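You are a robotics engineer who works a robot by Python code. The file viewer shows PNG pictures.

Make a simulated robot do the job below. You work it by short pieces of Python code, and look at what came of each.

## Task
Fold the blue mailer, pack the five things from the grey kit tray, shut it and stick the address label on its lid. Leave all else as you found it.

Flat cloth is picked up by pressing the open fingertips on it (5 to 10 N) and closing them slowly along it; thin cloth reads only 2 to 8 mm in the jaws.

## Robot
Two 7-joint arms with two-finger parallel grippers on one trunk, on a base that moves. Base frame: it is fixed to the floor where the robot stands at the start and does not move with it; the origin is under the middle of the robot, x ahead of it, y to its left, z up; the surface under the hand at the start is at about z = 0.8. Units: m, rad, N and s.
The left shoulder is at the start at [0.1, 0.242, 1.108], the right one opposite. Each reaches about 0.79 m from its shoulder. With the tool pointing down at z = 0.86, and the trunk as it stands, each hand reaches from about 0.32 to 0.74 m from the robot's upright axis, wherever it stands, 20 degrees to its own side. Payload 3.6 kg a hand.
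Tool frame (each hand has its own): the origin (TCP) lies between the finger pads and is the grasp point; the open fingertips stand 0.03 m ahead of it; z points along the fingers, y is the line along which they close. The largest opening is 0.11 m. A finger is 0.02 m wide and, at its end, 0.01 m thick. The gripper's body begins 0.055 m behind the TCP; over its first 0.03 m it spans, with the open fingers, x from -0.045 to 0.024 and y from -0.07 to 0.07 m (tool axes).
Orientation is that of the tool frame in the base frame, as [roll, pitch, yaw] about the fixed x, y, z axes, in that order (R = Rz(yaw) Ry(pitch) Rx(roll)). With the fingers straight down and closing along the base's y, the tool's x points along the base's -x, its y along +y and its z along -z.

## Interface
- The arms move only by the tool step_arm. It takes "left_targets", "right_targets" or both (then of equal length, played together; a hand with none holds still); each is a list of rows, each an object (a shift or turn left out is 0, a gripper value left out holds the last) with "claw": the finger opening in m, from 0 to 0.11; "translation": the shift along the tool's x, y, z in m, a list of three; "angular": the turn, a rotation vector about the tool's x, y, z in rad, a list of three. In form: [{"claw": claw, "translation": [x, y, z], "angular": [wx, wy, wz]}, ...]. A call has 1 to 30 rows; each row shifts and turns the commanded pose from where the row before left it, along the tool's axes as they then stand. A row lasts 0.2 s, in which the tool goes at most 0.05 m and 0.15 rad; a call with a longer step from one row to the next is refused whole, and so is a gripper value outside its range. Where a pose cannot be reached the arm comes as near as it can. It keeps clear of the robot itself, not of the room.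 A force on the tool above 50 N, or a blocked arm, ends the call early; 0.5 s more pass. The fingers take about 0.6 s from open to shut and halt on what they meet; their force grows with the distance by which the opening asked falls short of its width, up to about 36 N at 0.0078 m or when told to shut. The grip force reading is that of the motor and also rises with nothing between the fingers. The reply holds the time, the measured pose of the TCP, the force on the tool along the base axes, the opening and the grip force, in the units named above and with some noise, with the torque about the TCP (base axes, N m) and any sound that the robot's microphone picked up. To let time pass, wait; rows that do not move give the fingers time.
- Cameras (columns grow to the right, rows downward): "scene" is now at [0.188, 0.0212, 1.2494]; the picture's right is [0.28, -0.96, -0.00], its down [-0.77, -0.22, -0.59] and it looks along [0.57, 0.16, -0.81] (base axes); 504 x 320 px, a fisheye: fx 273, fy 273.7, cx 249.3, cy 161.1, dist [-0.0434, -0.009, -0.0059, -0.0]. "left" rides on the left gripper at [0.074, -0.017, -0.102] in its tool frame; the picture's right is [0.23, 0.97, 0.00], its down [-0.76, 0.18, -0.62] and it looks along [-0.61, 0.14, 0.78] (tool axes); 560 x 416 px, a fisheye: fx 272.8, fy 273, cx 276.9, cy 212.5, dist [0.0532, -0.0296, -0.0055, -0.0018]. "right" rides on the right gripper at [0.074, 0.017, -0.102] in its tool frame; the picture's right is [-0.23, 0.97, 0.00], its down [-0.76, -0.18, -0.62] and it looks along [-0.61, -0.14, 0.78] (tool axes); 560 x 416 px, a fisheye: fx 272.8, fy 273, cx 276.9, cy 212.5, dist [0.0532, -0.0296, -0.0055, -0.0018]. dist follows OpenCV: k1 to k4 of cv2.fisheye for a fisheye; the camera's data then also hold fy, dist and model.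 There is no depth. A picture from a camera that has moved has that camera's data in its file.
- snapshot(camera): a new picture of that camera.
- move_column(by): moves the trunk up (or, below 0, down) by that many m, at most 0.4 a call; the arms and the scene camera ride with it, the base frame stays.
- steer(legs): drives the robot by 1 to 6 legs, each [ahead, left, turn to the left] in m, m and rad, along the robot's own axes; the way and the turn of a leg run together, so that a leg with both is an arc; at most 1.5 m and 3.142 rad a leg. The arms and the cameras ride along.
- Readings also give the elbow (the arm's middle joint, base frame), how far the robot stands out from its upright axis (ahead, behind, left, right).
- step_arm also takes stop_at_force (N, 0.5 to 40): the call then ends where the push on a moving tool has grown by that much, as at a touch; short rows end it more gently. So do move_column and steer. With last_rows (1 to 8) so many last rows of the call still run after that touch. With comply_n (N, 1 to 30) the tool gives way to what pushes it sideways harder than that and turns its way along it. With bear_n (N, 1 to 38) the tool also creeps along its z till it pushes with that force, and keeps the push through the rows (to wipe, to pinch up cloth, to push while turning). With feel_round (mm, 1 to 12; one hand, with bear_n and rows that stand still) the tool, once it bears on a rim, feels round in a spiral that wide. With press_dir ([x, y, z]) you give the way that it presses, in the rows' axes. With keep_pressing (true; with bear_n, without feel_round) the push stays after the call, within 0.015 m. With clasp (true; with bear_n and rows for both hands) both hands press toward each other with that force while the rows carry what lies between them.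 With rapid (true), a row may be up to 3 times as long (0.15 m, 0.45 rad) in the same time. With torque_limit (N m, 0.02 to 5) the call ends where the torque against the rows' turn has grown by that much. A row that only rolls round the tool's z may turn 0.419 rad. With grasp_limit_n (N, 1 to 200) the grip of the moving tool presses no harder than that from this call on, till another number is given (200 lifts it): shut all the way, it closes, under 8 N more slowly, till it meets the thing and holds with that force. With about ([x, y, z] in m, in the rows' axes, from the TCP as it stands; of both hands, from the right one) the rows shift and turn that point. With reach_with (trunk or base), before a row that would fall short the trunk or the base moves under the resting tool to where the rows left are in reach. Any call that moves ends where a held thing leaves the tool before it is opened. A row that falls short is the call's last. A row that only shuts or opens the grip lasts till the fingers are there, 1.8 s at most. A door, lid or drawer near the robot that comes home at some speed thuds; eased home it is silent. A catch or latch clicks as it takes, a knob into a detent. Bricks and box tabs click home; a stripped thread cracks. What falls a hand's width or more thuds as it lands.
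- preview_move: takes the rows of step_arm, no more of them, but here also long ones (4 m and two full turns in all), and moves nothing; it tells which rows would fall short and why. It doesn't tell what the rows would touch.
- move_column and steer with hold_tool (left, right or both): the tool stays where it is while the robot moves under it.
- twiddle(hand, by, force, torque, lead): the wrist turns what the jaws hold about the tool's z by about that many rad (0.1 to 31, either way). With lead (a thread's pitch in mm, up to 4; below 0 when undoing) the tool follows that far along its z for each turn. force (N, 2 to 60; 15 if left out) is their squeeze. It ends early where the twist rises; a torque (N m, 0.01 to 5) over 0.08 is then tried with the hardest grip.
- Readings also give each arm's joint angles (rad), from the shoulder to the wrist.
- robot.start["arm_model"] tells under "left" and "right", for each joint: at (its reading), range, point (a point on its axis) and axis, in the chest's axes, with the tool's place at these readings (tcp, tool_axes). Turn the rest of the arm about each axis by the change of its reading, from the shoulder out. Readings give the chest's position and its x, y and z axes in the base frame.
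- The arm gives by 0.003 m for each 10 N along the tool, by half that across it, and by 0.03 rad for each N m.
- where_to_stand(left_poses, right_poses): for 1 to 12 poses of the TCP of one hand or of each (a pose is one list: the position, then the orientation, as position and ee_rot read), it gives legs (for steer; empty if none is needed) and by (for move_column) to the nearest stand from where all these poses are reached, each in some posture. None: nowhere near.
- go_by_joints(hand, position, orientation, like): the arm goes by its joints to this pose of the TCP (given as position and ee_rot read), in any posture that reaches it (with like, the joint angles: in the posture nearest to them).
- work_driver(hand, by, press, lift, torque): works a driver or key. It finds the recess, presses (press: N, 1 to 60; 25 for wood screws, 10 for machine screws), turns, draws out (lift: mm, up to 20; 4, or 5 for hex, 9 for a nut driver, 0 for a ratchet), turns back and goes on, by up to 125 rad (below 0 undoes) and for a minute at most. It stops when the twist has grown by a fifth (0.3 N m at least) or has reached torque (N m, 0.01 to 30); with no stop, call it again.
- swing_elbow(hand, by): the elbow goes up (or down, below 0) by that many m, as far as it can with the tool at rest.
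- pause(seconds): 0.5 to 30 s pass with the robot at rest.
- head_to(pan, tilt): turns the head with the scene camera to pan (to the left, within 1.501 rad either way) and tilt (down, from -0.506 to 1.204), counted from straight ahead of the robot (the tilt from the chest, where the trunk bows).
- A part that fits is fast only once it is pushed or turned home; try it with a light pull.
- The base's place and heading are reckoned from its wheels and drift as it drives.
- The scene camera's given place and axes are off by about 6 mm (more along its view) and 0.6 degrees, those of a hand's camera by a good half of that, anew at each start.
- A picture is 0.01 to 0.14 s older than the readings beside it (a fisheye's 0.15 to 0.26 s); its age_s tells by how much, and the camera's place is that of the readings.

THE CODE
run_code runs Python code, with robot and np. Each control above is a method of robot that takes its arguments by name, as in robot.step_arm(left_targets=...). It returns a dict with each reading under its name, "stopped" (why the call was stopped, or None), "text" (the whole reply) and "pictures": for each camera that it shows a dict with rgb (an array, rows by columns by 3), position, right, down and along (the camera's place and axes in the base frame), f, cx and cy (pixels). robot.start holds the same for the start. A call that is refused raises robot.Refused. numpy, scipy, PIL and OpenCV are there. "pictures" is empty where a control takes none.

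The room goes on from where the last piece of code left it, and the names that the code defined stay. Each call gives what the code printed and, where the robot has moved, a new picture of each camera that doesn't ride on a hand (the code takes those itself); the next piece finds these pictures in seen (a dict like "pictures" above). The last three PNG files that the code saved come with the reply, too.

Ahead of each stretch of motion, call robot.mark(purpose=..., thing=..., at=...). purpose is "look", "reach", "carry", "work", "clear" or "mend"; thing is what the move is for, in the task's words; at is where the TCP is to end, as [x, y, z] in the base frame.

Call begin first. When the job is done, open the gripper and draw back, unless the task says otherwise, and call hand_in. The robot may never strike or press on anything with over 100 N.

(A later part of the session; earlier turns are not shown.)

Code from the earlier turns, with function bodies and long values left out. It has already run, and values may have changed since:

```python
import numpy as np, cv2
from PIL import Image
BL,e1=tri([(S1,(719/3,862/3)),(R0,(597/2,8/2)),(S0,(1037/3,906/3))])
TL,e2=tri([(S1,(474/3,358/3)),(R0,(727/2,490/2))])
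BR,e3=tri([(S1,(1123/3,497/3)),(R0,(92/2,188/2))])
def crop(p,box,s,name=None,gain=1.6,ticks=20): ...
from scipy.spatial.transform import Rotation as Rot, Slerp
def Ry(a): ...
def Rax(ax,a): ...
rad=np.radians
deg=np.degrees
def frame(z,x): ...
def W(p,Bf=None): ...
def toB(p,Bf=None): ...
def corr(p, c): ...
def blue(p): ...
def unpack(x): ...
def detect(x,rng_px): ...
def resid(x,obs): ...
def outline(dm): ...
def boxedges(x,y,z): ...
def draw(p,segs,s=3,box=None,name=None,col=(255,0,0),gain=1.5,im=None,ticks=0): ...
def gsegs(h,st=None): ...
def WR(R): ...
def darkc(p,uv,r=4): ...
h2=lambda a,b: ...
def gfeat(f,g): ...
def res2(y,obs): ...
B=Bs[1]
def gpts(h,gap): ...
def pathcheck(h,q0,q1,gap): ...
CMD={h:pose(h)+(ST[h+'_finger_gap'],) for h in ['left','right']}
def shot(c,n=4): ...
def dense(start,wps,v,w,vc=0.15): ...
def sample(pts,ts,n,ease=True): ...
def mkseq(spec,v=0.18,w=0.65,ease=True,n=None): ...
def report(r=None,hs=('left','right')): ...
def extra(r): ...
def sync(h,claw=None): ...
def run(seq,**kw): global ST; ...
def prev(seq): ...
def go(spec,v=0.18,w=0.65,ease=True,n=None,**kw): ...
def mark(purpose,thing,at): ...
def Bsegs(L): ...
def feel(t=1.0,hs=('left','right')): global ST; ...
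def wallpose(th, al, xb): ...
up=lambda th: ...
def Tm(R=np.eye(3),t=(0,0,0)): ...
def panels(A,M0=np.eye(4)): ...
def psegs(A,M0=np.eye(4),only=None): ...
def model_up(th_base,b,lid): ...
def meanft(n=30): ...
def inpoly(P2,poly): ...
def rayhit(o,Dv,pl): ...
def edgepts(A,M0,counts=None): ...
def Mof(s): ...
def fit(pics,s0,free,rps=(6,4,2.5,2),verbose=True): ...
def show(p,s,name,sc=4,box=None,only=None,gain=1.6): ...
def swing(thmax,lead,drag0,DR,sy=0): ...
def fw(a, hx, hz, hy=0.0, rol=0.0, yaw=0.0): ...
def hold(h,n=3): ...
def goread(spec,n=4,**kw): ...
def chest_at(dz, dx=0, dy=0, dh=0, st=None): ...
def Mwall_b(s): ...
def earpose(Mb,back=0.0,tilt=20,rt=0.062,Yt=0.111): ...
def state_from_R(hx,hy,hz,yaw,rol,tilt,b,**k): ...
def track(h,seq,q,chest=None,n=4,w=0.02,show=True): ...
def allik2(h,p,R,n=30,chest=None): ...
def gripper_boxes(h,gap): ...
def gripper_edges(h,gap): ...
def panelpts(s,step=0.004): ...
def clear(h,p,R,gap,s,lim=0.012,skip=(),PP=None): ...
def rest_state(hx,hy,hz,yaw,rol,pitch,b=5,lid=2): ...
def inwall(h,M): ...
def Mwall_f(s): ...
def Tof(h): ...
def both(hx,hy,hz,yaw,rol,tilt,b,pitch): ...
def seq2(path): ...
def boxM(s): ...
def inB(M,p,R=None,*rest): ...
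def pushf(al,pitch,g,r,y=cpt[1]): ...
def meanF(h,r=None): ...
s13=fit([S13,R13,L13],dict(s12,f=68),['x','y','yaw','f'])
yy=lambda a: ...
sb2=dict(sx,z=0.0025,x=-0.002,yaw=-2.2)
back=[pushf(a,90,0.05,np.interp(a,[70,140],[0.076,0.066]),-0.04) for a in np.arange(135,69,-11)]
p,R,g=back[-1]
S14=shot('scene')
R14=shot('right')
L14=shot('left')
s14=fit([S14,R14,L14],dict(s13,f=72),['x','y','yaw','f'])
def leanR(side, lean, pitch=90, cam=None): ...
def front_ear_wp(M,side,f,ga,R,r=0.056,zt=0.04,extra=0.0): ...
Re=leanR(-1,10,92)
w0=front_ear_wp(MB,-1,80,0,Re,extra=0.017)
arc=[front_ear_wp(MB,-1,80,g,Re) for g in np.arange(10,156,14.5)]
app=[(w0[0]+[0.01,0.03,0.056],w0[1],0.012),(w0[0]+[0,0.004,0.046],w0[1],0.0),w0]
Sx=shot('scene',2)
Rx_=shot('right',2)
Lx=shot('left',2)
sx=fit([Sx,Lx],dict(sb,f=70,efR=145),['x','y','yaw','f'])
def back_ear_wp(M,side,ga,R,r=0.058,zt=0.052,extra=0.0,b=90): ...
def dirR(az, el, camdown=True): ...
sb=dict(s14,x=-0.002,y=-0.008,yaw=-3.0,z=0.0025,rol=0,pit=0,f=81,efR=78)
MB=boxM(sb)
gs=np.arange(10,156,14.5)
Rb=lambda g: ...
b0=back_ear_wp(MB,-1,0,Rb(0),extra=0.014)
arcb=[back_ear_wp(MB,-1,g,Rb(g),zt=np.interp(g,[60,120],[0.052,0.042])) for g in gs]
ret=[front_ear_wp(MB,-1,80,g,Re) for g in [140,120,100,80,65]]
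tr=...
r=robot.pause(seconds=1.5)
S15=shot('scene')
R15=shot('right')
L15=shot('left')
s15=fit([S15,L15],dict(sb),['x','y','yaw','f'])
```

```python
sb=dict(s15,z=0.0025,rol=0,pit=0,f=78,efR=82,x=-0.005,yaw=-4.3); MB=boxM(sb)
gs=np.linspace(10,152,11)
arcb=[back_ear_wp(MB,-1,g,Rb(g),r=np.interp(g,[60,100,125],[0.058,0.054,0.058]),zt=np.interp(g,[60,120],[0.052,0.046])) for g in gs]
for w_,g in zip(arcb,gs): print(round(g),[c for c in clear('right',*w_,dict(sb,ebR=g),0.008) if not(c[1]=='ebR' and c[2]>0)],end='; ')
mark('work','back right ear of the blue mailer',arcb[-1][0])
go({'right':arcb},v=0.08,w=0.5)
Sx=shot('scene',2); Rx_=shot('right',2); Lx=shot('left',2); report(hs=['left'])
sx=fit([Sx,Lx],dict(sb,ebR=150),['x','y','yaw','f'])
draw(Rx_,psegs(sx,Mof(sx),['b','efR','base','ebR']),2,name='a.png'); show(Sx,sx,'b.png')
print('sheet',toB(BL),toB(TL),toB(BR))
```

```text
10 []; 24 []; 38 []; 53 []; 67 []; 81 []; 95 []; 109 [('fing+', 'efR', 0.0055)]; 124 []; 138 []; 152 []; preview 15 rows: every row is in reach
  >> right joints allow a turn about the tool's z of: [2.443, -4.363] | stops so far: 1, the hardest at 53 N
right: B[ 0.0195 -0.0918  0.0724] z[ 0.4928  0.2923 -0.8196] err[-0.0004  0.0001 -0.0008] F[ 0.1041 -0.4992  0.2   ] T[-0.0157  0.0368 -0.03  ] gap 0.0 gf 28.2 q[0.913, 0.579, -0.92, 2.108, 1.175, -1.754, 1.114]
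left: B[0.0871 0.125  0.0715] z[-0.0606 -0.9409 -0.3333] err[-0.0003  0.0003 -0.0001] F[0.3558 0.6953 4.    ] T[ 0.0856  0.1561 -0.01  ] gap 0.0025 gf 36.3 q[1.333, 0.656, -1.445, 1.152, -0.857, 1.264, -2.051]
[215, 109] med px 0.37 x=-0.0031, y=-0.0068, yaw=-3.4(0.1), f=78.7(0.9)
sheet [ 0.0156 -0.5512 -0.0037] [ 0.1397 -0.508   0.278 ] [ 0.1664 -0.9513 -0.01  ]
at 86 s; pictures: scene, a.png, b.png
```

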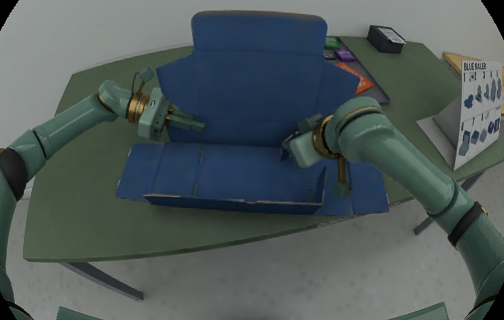

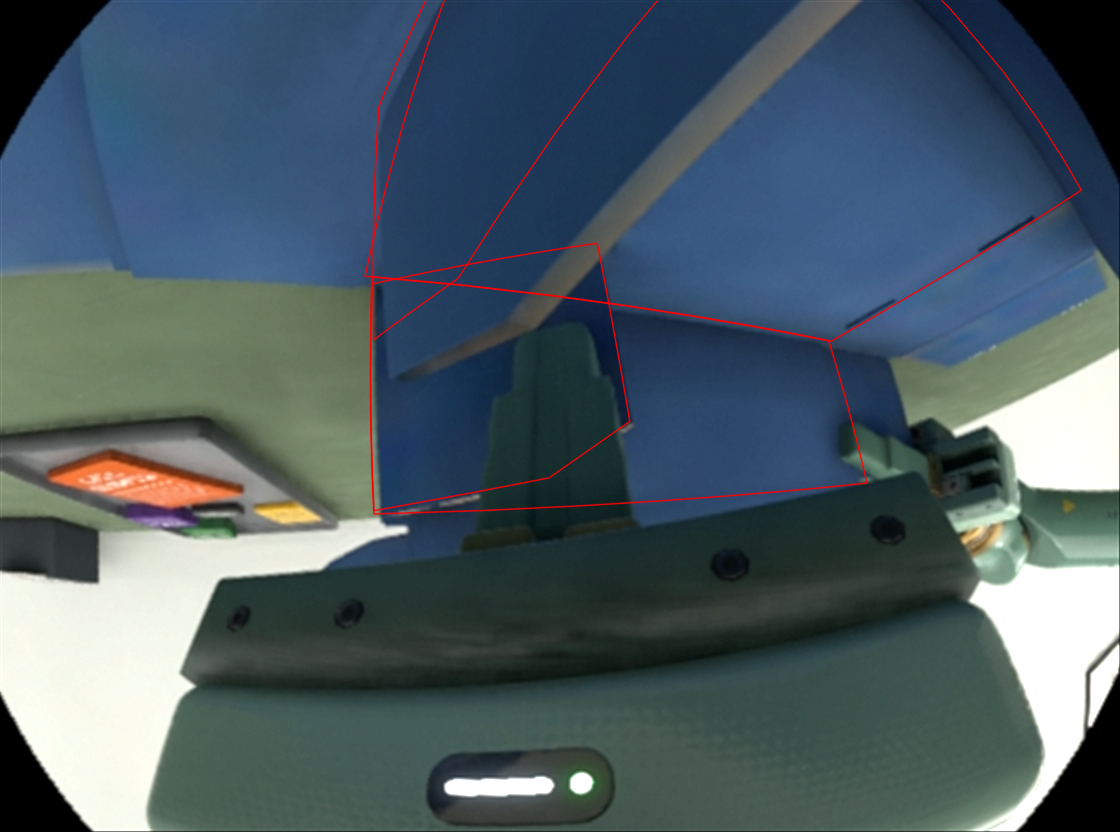

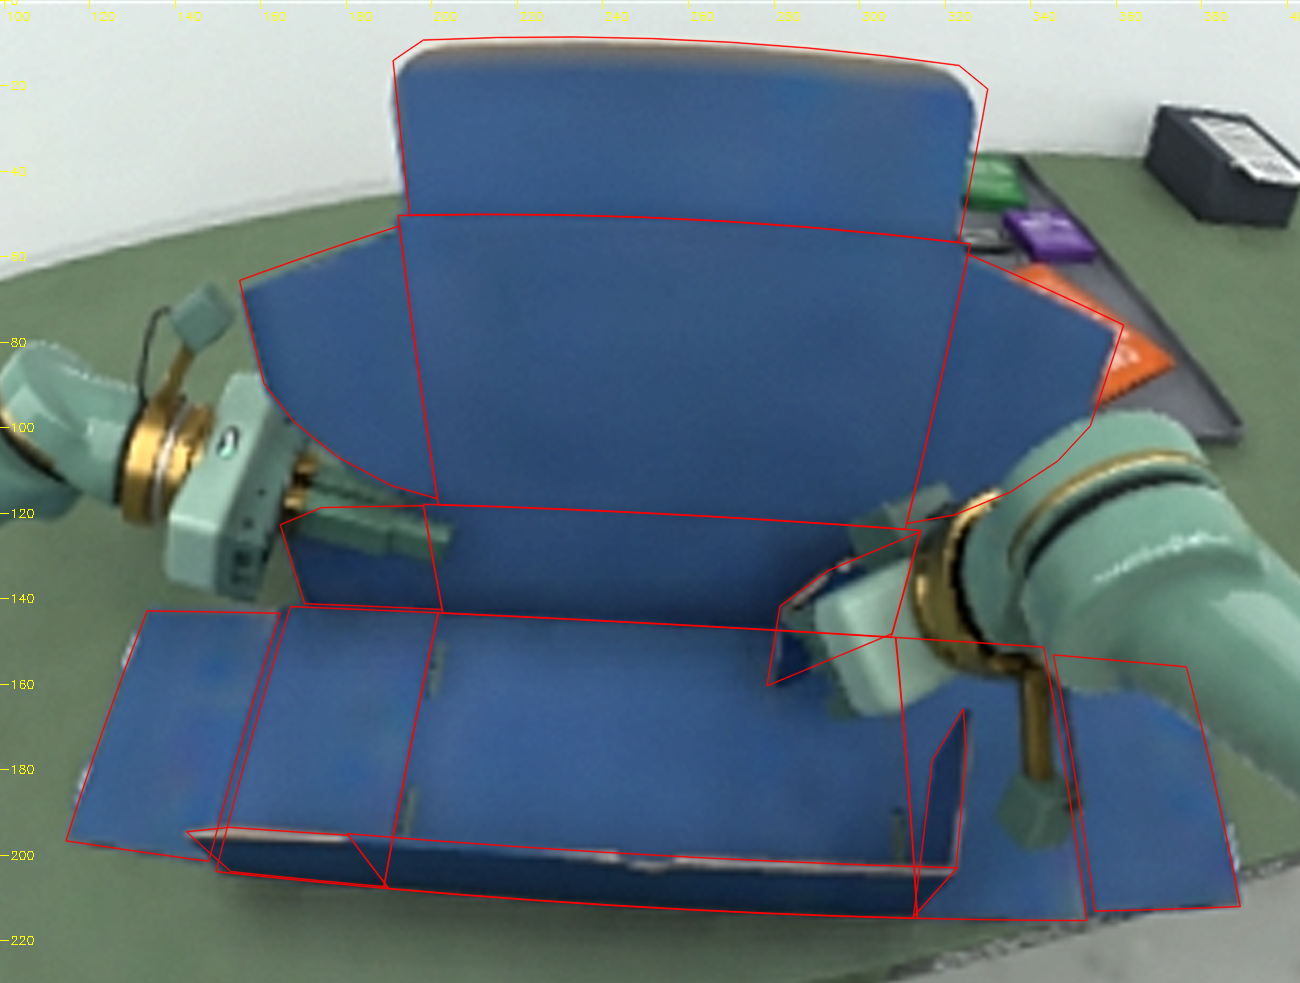

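```python
def mk2(keys,v=0.15,w=0.62,vc=0.12):
    # keys: list of dict(left=(p,R,g),right=(p,R,g),v=..) in B; both hands keep step at the keys
    hs=[h for h in ['left','right'] if any(h in k for k in keys)]; pts={h:[CMD[h]] for h in hs}; ts=[0.]
    for k in keys:
        dt=1e-3; vv=k.get('v',v)
        for h in hs:
            a=pts[h][-1]; b=(W(k[h][0]),WR(k[h][1]),k[h][2] if len(k[h])>2 else a[2]) if h in k else a
            dt=max(dt,np.linalg.norm(b[0]-a[0])/vv,Rot.from_matrix(a[1].T@b[1]).magnitude()/w,abs(b[2]-a[2])/vc); pts[h].append(b)
        ts.append(ts[-1]+dt)
    n=int(np.ceil(ts[-1]/0.2+0.9)); return {h:sample(pts[h],np.array(ts),n) for h in hs}
def go2(keys,v=0.15,w=0.62,vc=0.12,**kw):
    sq=mk2(keys,v,w,vc)
    if not prev(sq): raise RuntimeError('not in reach')
    r=run(sq,**kw); report(); return r
def cur(h): return toB(CMD[h][0]),B[1].T@CMD[h][1],CMD[h][2]
def moved(pose_,M): return (M[:3,:3]@pose_[0]+M[:3,3],M[:3,:3]@pose_[1])+tuple(pose_[2:])
def about(M,pt,ax,a):
    p=M[:3,:3]@np.array(pt,float)+M[:3,3]; R=Rax(M[:3,:3]@np.array(ax,float),rad(a)); return Tm(R,p-R@p)
def st_moved(s,M):
    X=M@Mof(s); e=deg(Rot.from_matrix(X[:3,:3]).as_euler('ZYX')); return dict(s,x=X[0,3],y=X[1,3],z=X[2,3],yaw=e[0],pit=e[1],rol=e[2])
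def sideR(side,el,cam=-1):
    # tool points inward from `side`, el below level, fingers close in the YZ plane; camera toward the robot (cam=-1)
    return frame([0,-side*np.cos(rad(el)),-np.sin(rad(el))],[cam,0,0])
def tipwp(M,tip,R,g=0.0): return inB(M,np.array(tip,float)-0.03*R[:,2],R,g)
w_=back_ear_wp(MB,-1,161,Rb(161),zt=0.046)
run(mkseq({'right':[w_]},v=0.025),stop_at_force=4); r=robot.pause(seconds=1.0); ST=r; report()
sb=dict(sb,ebR=87,x=-0.0035,yaw=-3.7); MB=boxM(sb)
L0p=cur('left')
def Lhold(rol,lean): return moved(L0p,about(MB,[0,0.1225,0],[1,0,0],-rol)@about(MB,[0.082,0,0],[0,1,0],lean))
ret=[back_ear_wp(MB,-1,g,Rb(g),r=np.interp(g,[60,100,125],[0.058,0.054,0.058]),zt=np.interp(g,[60,120],[0.052,0.046])) for g in [145,125,105,88,72]]
R38=sideR(-1,40)
keys=[dict(right=w_,v=0.09) for w_ in ret]+[dict(right=tipwp(MB,[0.015,-0.20,0.075],Slerp([0,1],Rot.from_matrix([Rb(72),R38]))(0.4).as_matrix())),
  dict(right=tipwp(MB,[0.005,-0.29,0.075],R38),left=Lhold(1,1)),dict(right=tipwp(MB,[0.0,-0.322,0.05],R38),left=Lhold(4,3)),dict(right=tipwp(MB,[0.0,-0.31,0.018],R38),left=Lhold(7.5,6))]
for k,ro in zip(keys[5:],[0,1,4,7.5]):
    s=st_moved(sb,about(MB,[0,0.1225,0],[1,0,0],-ro)); print(clear('right',*k['right'],s,0.015), clear('left',*k['left'],s,0.012,skip=('ebL','b','dL','lid')) if 'left' in k else '', k['right'][0]-0.19*k['right'][1][:,2])
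mark('reach','right side wall of the blue mailer',keys[-1]['right'][0])
go2(keys)
S16=shot('scene'); R16=shot('right'); L16=shot('left')
s16=fit([S16,L16,R16],dict(s,b=84,sL=7),['x','y','z','yaw','rol','pit','f','sR']); show(S16,s16,'a.png'); draw(R16,psegs(s16,Mof(s16),['f','efR','base','ebR','sR','rR']),2,name='b.png')
```

```text
>> right joints allow a turn about the tool's z of: [2.443, -4.363] | stops so far: 1, the hardest at 53 N
left: B[0.0871 0.125  0.0715] z[-0.0595 -0.9403 -0.3352] err[-0.0003  0.0003 -0.0001] F[ 1.1552 -0.1597  2.5   ] T[0.104  0.1639 0.04  ] gap 0.0025 gf 36.4 q[1.333, 0.656, -1.445, 1.152, -0.857, 1.264, -2.051]
right: B[ 0.0259 -0.0874  0.0717] z[ 0.4923  0.2865 -0.8219] err[-0.0007 -0.0001 -0.0017] F[-0.6453 -1.0362 -0.4   ] T[0.0092 0.0039 0.01  ] gap 0.0 gf 27.6 q[0.929, 0.552, -0.923, 2.072, 1.178, -1.765, 1.122]
[]  [-0.0557 -0.3596  0.2258]
[] [] [-0.0281 -0.4638  0.2189]
[] [] [-0.0352 -0.4954  0.1939]
[('tip-', 'table', 0.0121)] [] [-0.0344 -0.4834  0.1619]
preview 21 rows: every row is in reach
  >> left joints allow a turn about the tool's z of: [0.873, -5.585] | right joints allow a turn about the tool's z of: [2.793, -4.363] | stops so far: 1, the hardest at 53 N
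left: B[0.0958 0.131  0.0752] z[-0.0973 -0.9676 -0.2329] err[ 0.0006 -0.0021  0.0064] F[-1.15   -4.1866 19.4   ] T[1.1441 0.2487 0.    ] gap 0.0025 gf 36.1 q[1.314, 0.585, -1.428, 0.97, -0.815, 1.452, -2.121]
right: B[-0.0256 -0.3354  0.0398] z[ 0.0606  0.7643 -0.642 ] err[-0.0006  0.0028  0.    ] F[-0.0406 -0.6696 -0.1   ] T[0.0053 0.0131 0.03  ] gap 0.0 gf 28.1 q[0.738, 1.229, -0.799, 1.578, 2.566, -1.386, 0.417]
[249, 111, 117] med px 0.41 x=-0.0023, y=-0.0063, z=0.0161, yaw=-3.3(0.1), rol=-5.2(0.1), pit=0.7(0.1), f=75.5(1.0), sR=0.7(0.2)
at 93 s; pictures: scene, a.png, b.png
```

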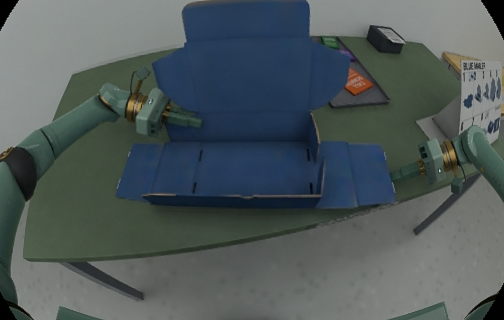

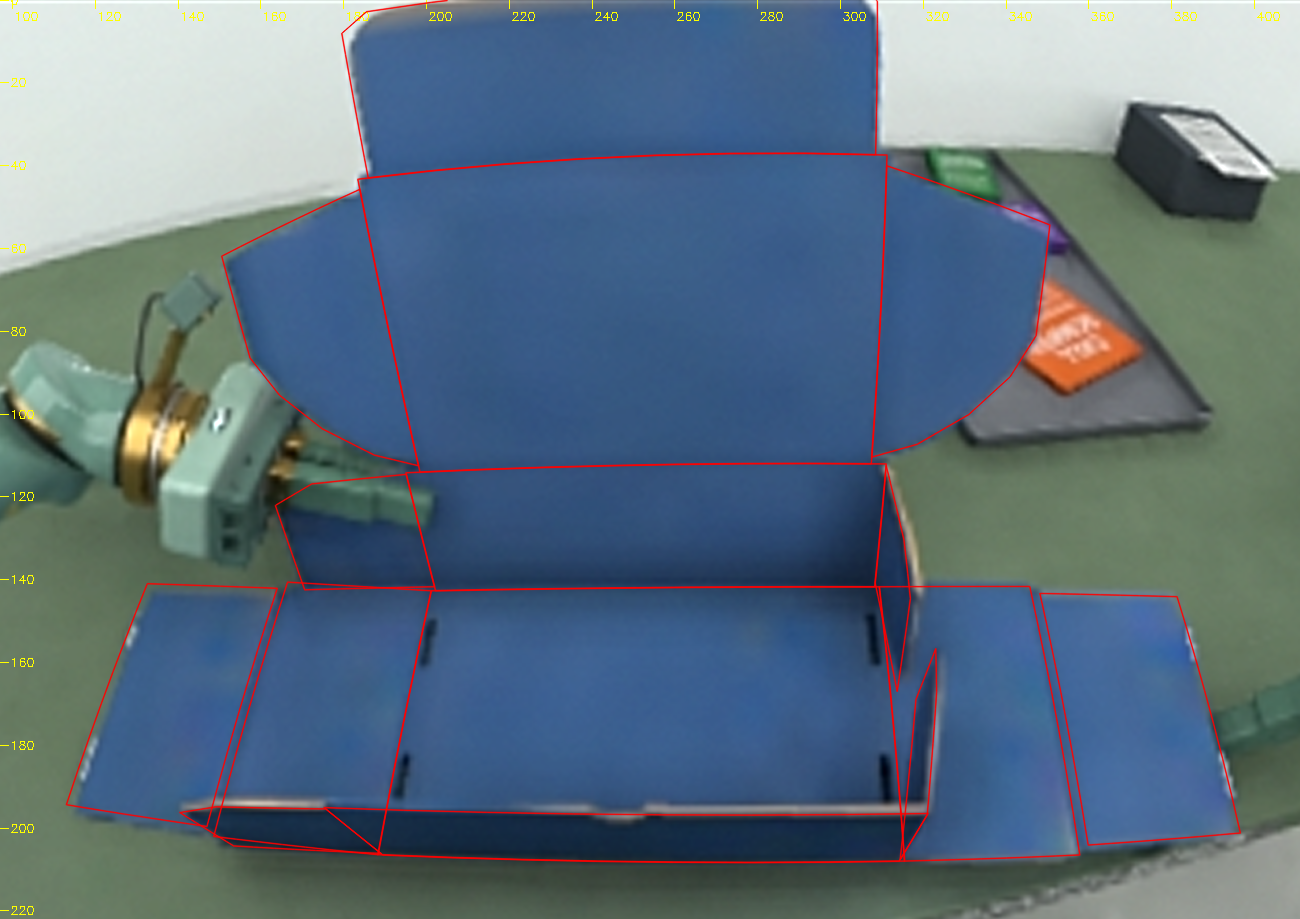

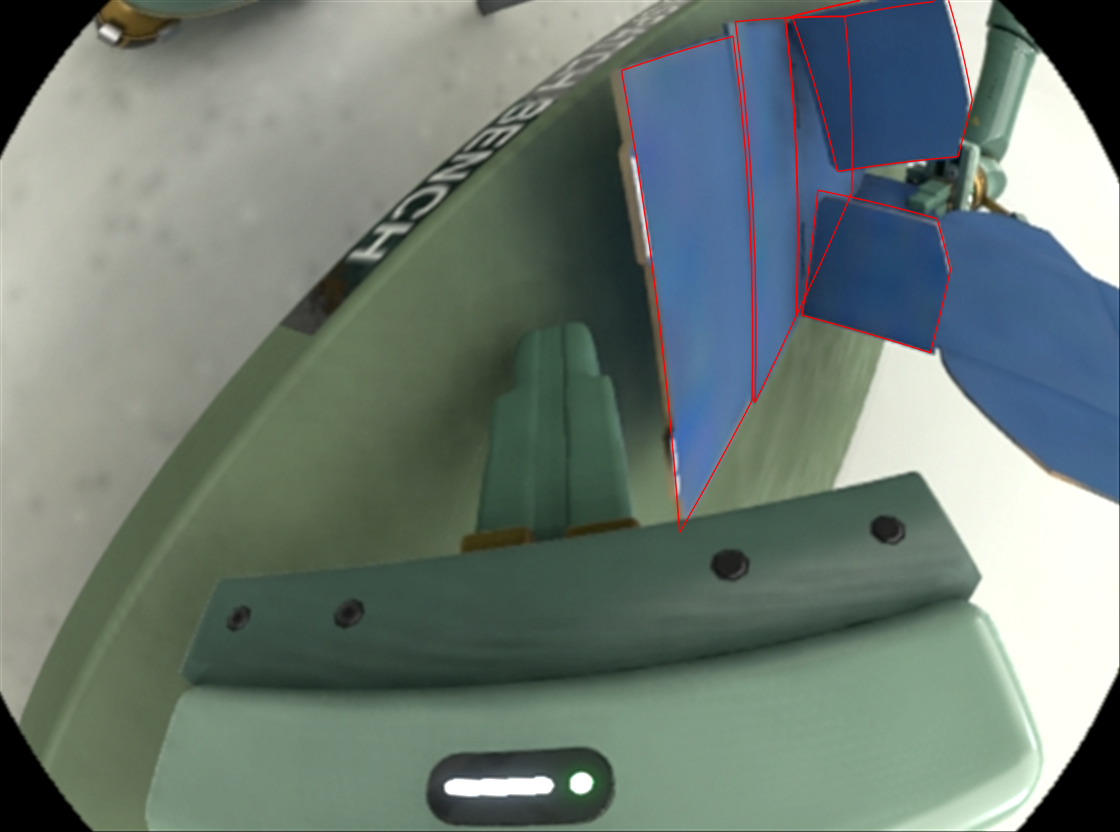

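```python
def side_wp(M,side,sg,ro,el,g,r=0.06,cam=-1,X=0.0,omargin=None):
    ey=np.array([0,side,0.]); ez=np.array([0,0,1.]); dv=lambda a: ey*np.cos(rad(a))+ez*np.sin(rad(a))
    d=dv(sg+ro); o=dv(sg+ro-90)
    c=np.array([X,0,0])+ey*0.1225+dv(sg)*0.0845+dv(sg+ro/2)*0.005+d*r+o*0.0014
    R=sideR(side,el,cam); yin=R[:,1]*np.sign(R[:,1]@(-ey+ez))
    off=0.011 if (yin@o)<0 else 0.0        # which edge of the inner fingertip touches
    if omargin is not None: g=max(0.0,((0.1225+0.0014+omargin)-(c-yin*off)@ey)/abs(yin@ey))
    return inB(M,c-yin*(g/2+off)-0.03*R[:,2],R,float(g))
sb=dict(sb,x=-0.003,y=-0.0065,yaw=-3.5,f=76,efR=81,ebR=83,b=84); MB=boxM(sb)
ph1=[(9,0,40,0),(20,5,40,0),(35,9,41,0),(50,11,42,0.015),(65,12,44,0.04),(78,13,46,0.06),(89,15,48,0.075),(90,32,52,0.08)]
keys=[dict(right=side_wp(MB,-1,*a)) for a in ph1]
l=Lhold(6,6); keys[0]['left']=(l[0]+[0,0,0.004],l[1],0.0); keys[0]['v']=0.08
l=Lhold(3,6); keys[1]['left']=(l[0]+[0,0,0.001],l[1],0.0); keys[2]['left']=Lhold(0,6); keys[-1]['left']=Lhold(0,2)
for k,a in zip(keys,ph1): print(a,clear('right',*k['right'],dict(sb,sR=a[0],rR=a[1]),0.008))
ph2=[(90,50,57,0.085,None),(90,70,63,0.085,None),(90,90,70,0,0.012),(90,110,76,0,0.008),(90,130,82,0,0.004),(90,150,86,0,0.002),(90,165,89,0,0.001)]
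k2=[dict(right=side_wp(MB,-1,a[0],a[1],a[2],a[3],omargin=a[4])) for a in ph2]
for k,a in zip(k2,ph2): print(a,round(k['right'][2],3),clear('right',*k['right'],dict(sb,b=88,sR=a[0],rR=a[1]),0.008))
prev(mk2(keys+k2))
mark('work','right side wall of the blue mailer',k2[-1]['right'][0])
go2(keys,v=0.11)
S17=shot('scene'); R17=shot('right'); L17=shot('left')
s17=fit([S17,L17],dict(sb,b=88,sR=90,rR=32),['x','y','yaw','f']); show(S17,s17,'a.png'); draw(R17,psegs(s17,Mof(s17),['f','base','sR','rR']),2,name='b.png')
```

```text
(9, 0, 40, 0) [('tip+', 'rR', -0.005), ('tip-', 'table', 0.0077), ('tip-', 'rR', 0.0004)]
(20, 5, 40, 0) [('tip+', 'rR', -0.0046), ('fing+', 'rR', 0.0074), ('tip-', 'rR', 0.0064)]
(35, 9, 41, 0) [('tip+', 'rR', 0.0015), ('fing+', 'rR', 0.0071)]
(50, 11, 42, 0.015) [('tip+', 'rR', 0.002)]
(65, 12, 44, 0.04) [('tip+', 'rR', 0.0022)]
(78, 13, 46, 0.06) [('tip+', 'rR', 0.0022)]
(89, 15, 48, 0.075) [('tip+', 'rR', 0.0021)]
(90, 32, 52, 0.08) [('tip+', 'rR', 0.0019)]
(90, 50, 57, 0.085, None) 0.085 [('tip+', 'rR', 0.0016)]
(90, 70, 63, 0.085, None) 0.085 [('tip+', 'rR', 0.0016)]
(90, 90, 70, 0, 0.012) 0.082 [('tip+', 'rR', 0.002), ('tip-', 'ebR', 0.0064)]
(90, 110, 76, 0, 0.008) 0.073 [('tip+', 'rR', 0.0022), ('tip-', 'efR', 0.0051), ('tip-', 'ebR', 0.0024)]
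(90, 130, 82, 0, 0.004) 0.057 [('tip+', 'rR', 0.0021), ('tip-', 'efR', 0.0027), ('tip-', 'ebR', -0.0013), ('tip-', 'sR', 0.0055), ('fing-', 'ebR', 0.0034)]
(90, 150, 86, 0, 0.002) 0.04 [('tip+', 'rR', 0.002), ('tip-', 'efR', 0.0006), ('tip-', 'ebR', -0.0033), ('tip-', 'sR', 0.0034), ('fing-', 'efR', 0.0077), ('fing-', 'ebR', -0.0014), ('fing-', 'sR', 0.0056)]
(90, 165, 89, 0, 0.001) 0.024 [('tip+', 'rR', 0.0018), ('tip-', 'efR', -0.0005), ('tip-', 'ebR', -0.0043), ('tip-', 'sR', 0.0024), ('fing-', 'efR', 0.0066), ('fing-', 'ebR', -0.0033), ('fing-', 'sR', 0.003)]
preview 16 rows: every row is in reach
preview 13 rows: every row is in reach
  >> left joints allow a turn about the tool's z of: [1.047, -5.585] | right joints allow a turn about the tool's z of: [1.745, -5.061] | stops so far: 1, the hardest at 53 N
left: B[0.0896 0.1267 0.0713] z[-0.0765 -0.9455 -0.3165] err[-0.0002  0.0022 -0.0002] F[0.8022 0.6682 3.3   ] T[-0.027   0.2929  0.02  ] gap 0.0025 gf 36.2 q[1.328, 0.635, -1.436, 1.103, -0.857, 1.314, -2.056]
right: B[-0.0135 -0.1534  0.1341] z[ 0.0534  0.617  -0.7852] err[-0.0014  0.002  -0.0016] F[-0.7237 -0.8522  1.6   ] T[ 0.1247 -0.012   0.02  ] gap 0.0795 gf 0.1 q[1.183, 0.955, -0.983, 1.993, 2.08, -1.443, 1.36]
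[228, 98] med px 0.25 x=-0.0026, y=-0.0050, yaw=-3.4(0.1), f=82.0(0.5)
at 96 s; pictures: scene, a.png, b.png
```

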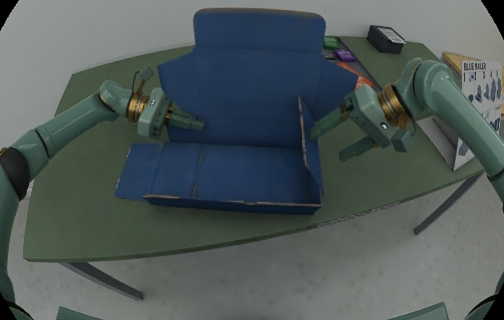

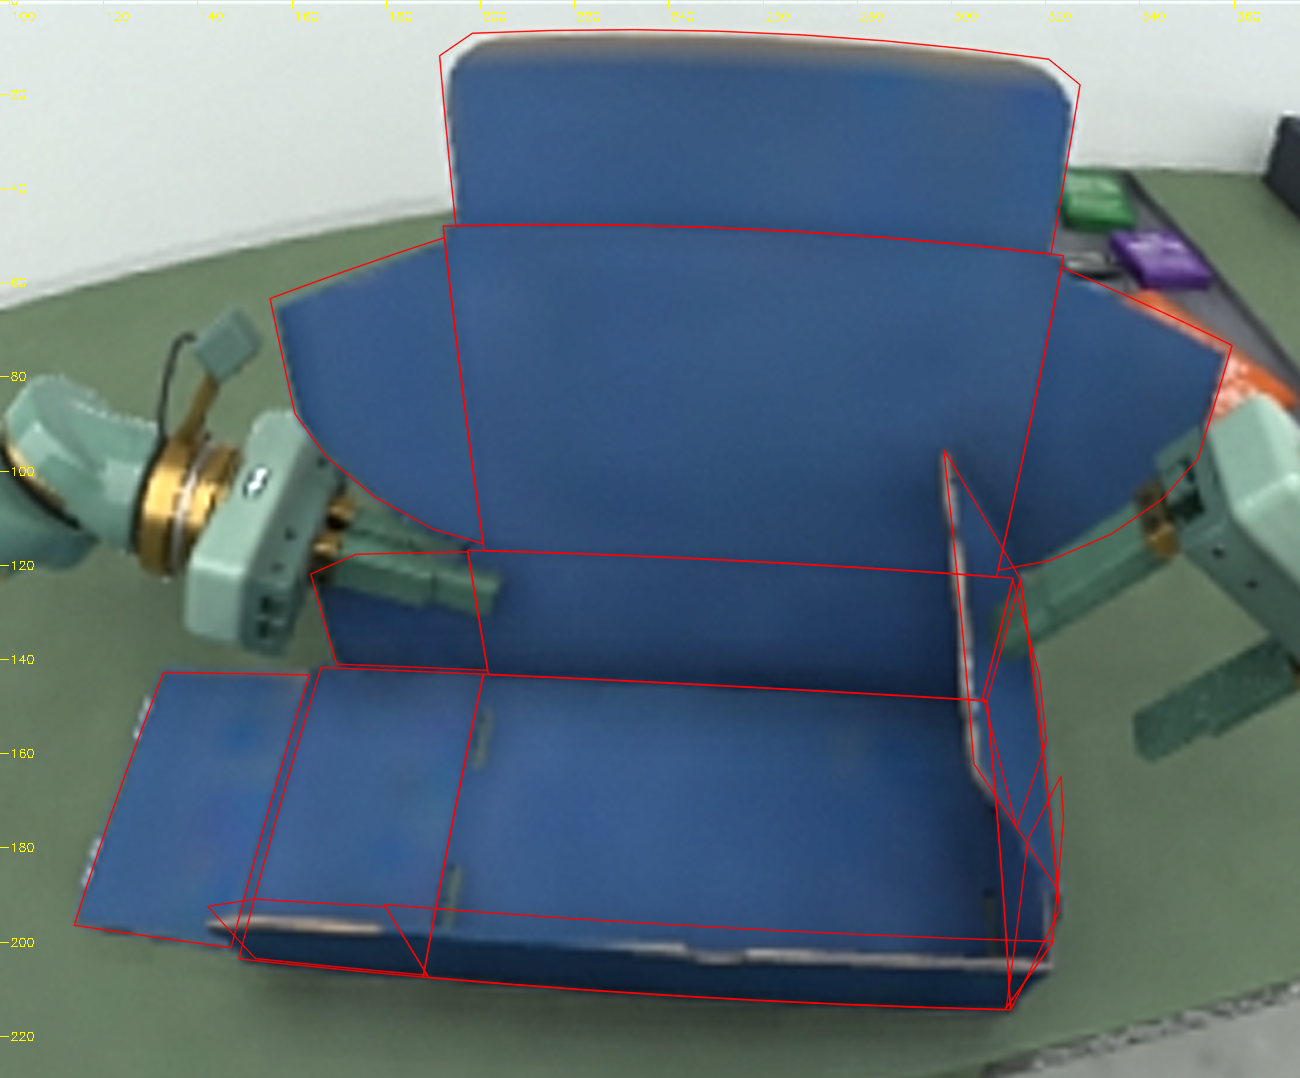

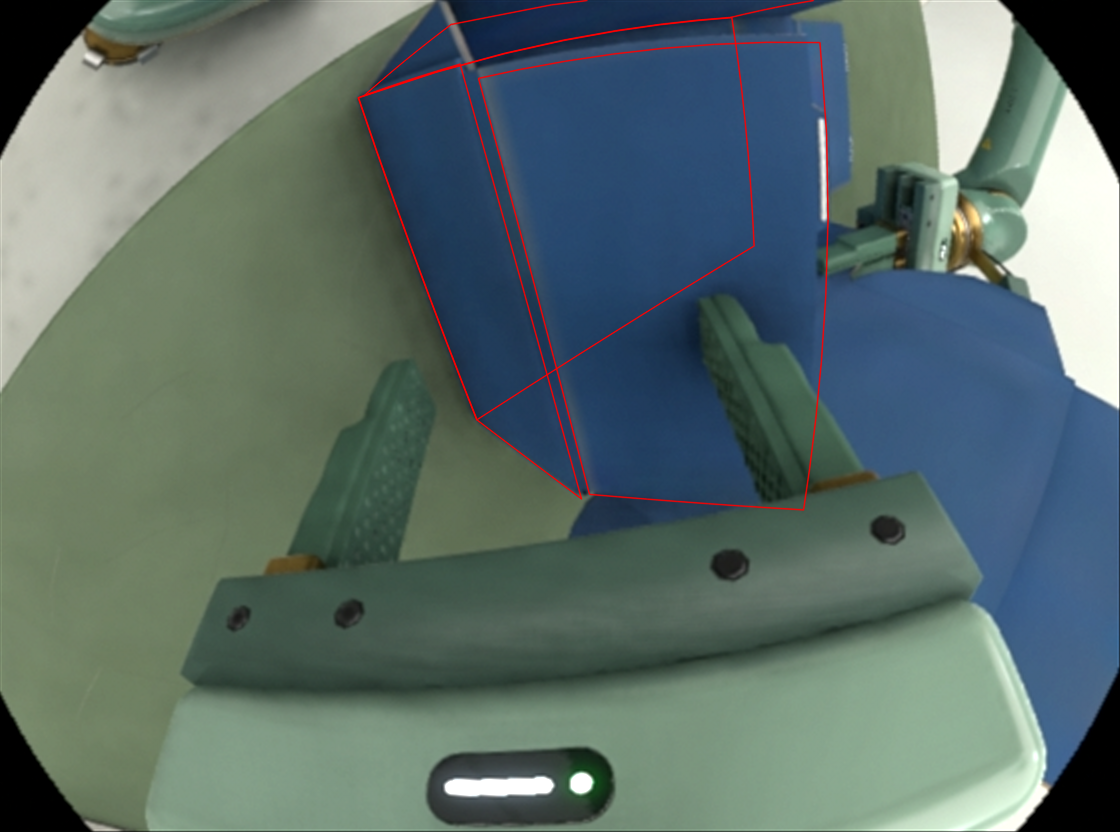

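```python
sb=dict(sb,x=-0.0026,y=-0.005,yaw=-3.4,b=88,efR=90,ebR=90); MB=boxM(sb)
k2=[dict(right=side_wp(MB,-1,a[0],a[1],a[2],a[3],omargin=a[4])) for a in ph2]
go2(k2,v=0.07,vc=0.05)
S18=shot('scene'); R18=shot('right'); L18=shot('left')
s18=fit([S18,L18],dict(sb,b=88,sR=90,rR=165),['x','y','yaw']); show(S18,s18,'a.png'); draw(R18,psegs(s18,Mof(s18),['f','base','sR','rR']),2,name='b.png')
```

```text
preview 11 rows: every row is in reach
  >> right joints allow a turn about the tool's z of: [1.222, -5.236] | stops so far: 2, the hardest at 53 N | stopped in row 9 (right hand): the force on the tool passed its limit at 52 N (the readings are from after the stop); the commanded pose is now the measured one
STOPPED stopped in row 9 (right hand): the force on the tool passed its limit at 52 N (the readings are from after the stop); the commanded pose is now the measured one
left: B[0.0906 0.1282 0.0715] z[-0.0665 -0.9446 -0.3213] err[ 0.0008  0.0037 -0.    ] F[2.7853 0.8616 4.5   ] T[0.2013 0.2163 0.    ] gap 0.0025 gf 35.9 q[1.33, 0.637, -1.435, 1.103, -0.86, 1.309, -2.056]
right: B[-0.006  -0.1064  0.1046] z[ 0.0371  0.2236 -0.974 ] err[0. 0. 0.] F[ 0.7547 -3.8093 11.    ] T[0.2864 0.0678 0.    ] gap 0.0603 gf 0.1 q[1.459, 0.656, -1.312, 1.906, 1.965, -1.794, 1.831]
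[200, 97] med px 0.25 x=-0.0009, y=-0.0027, yaw=-3.5(0.1)
at 100 s; hardest force stop 52 N; pictures: scene, a.png, b.png
```

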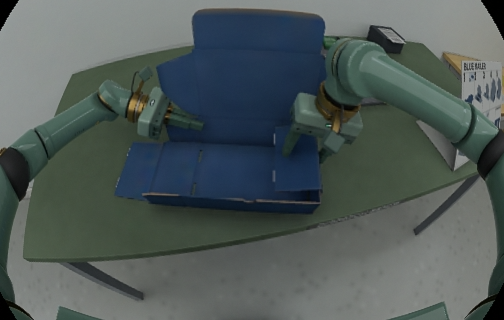

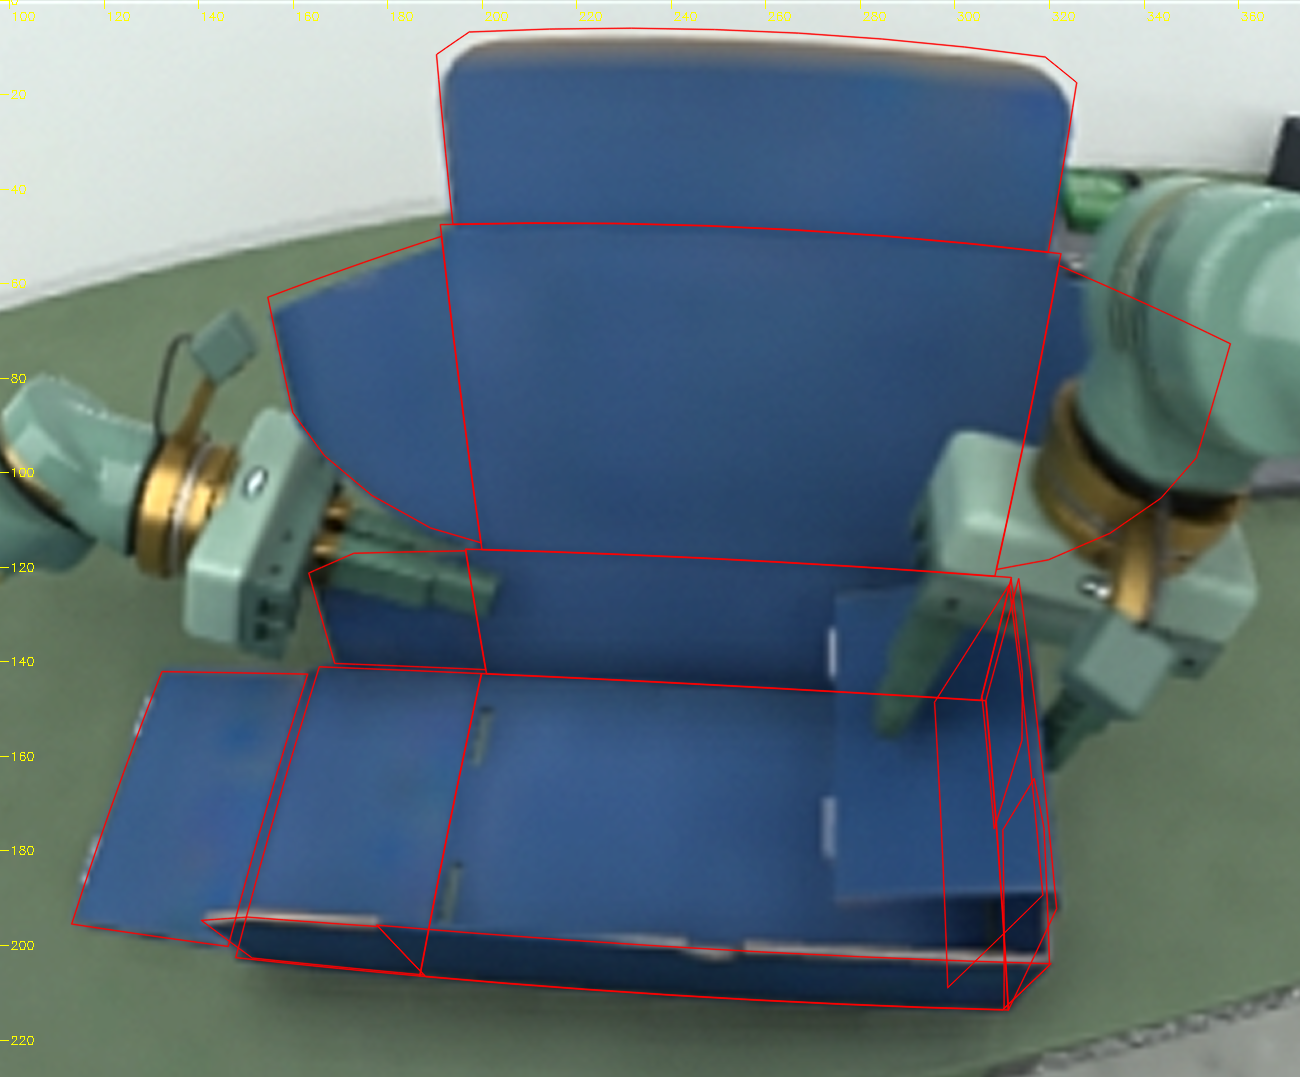

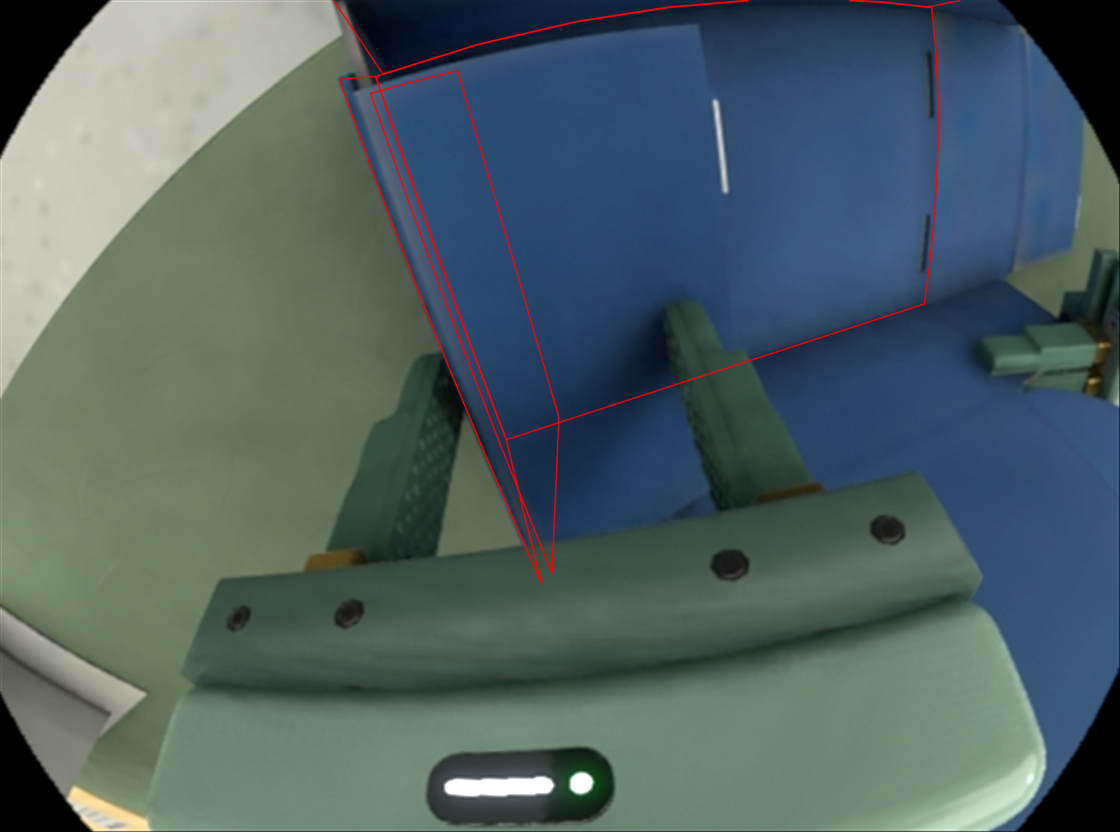

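```python
S18=shot('scene',8); R18=shot('right',6); L18=shot('left',8)
s18=dict(s18,rR=100,f=76,efR=90,ebR=90)
a=crop(L18,(300,0,560,260),5,gain=2.6); Image.fromarray(a).save('a.png')
b=crop(S18,(250,110,350,220),10,gain=2.6); b2=draw(S18,psegs(s18,Mof(s18),['f','efR','sR','rR','b','ebR']),10,(250,110,350,220),gain=2.6); Image.fromarray(np.hstack([b,b2])).save('b.png')
b=crop(R18,(130,0,400,290),4,gain=2.6);b2=draw(R18,psegs(s18,Mof(s18),['f','efR','sR','rR','b','ebR']),4,(130,0,400,290),gain=2.6); Image.fromarray(np.hstack([b,b2])).save('c.png')
```

```text
at 100 s; pictures: a.png, b.png
```

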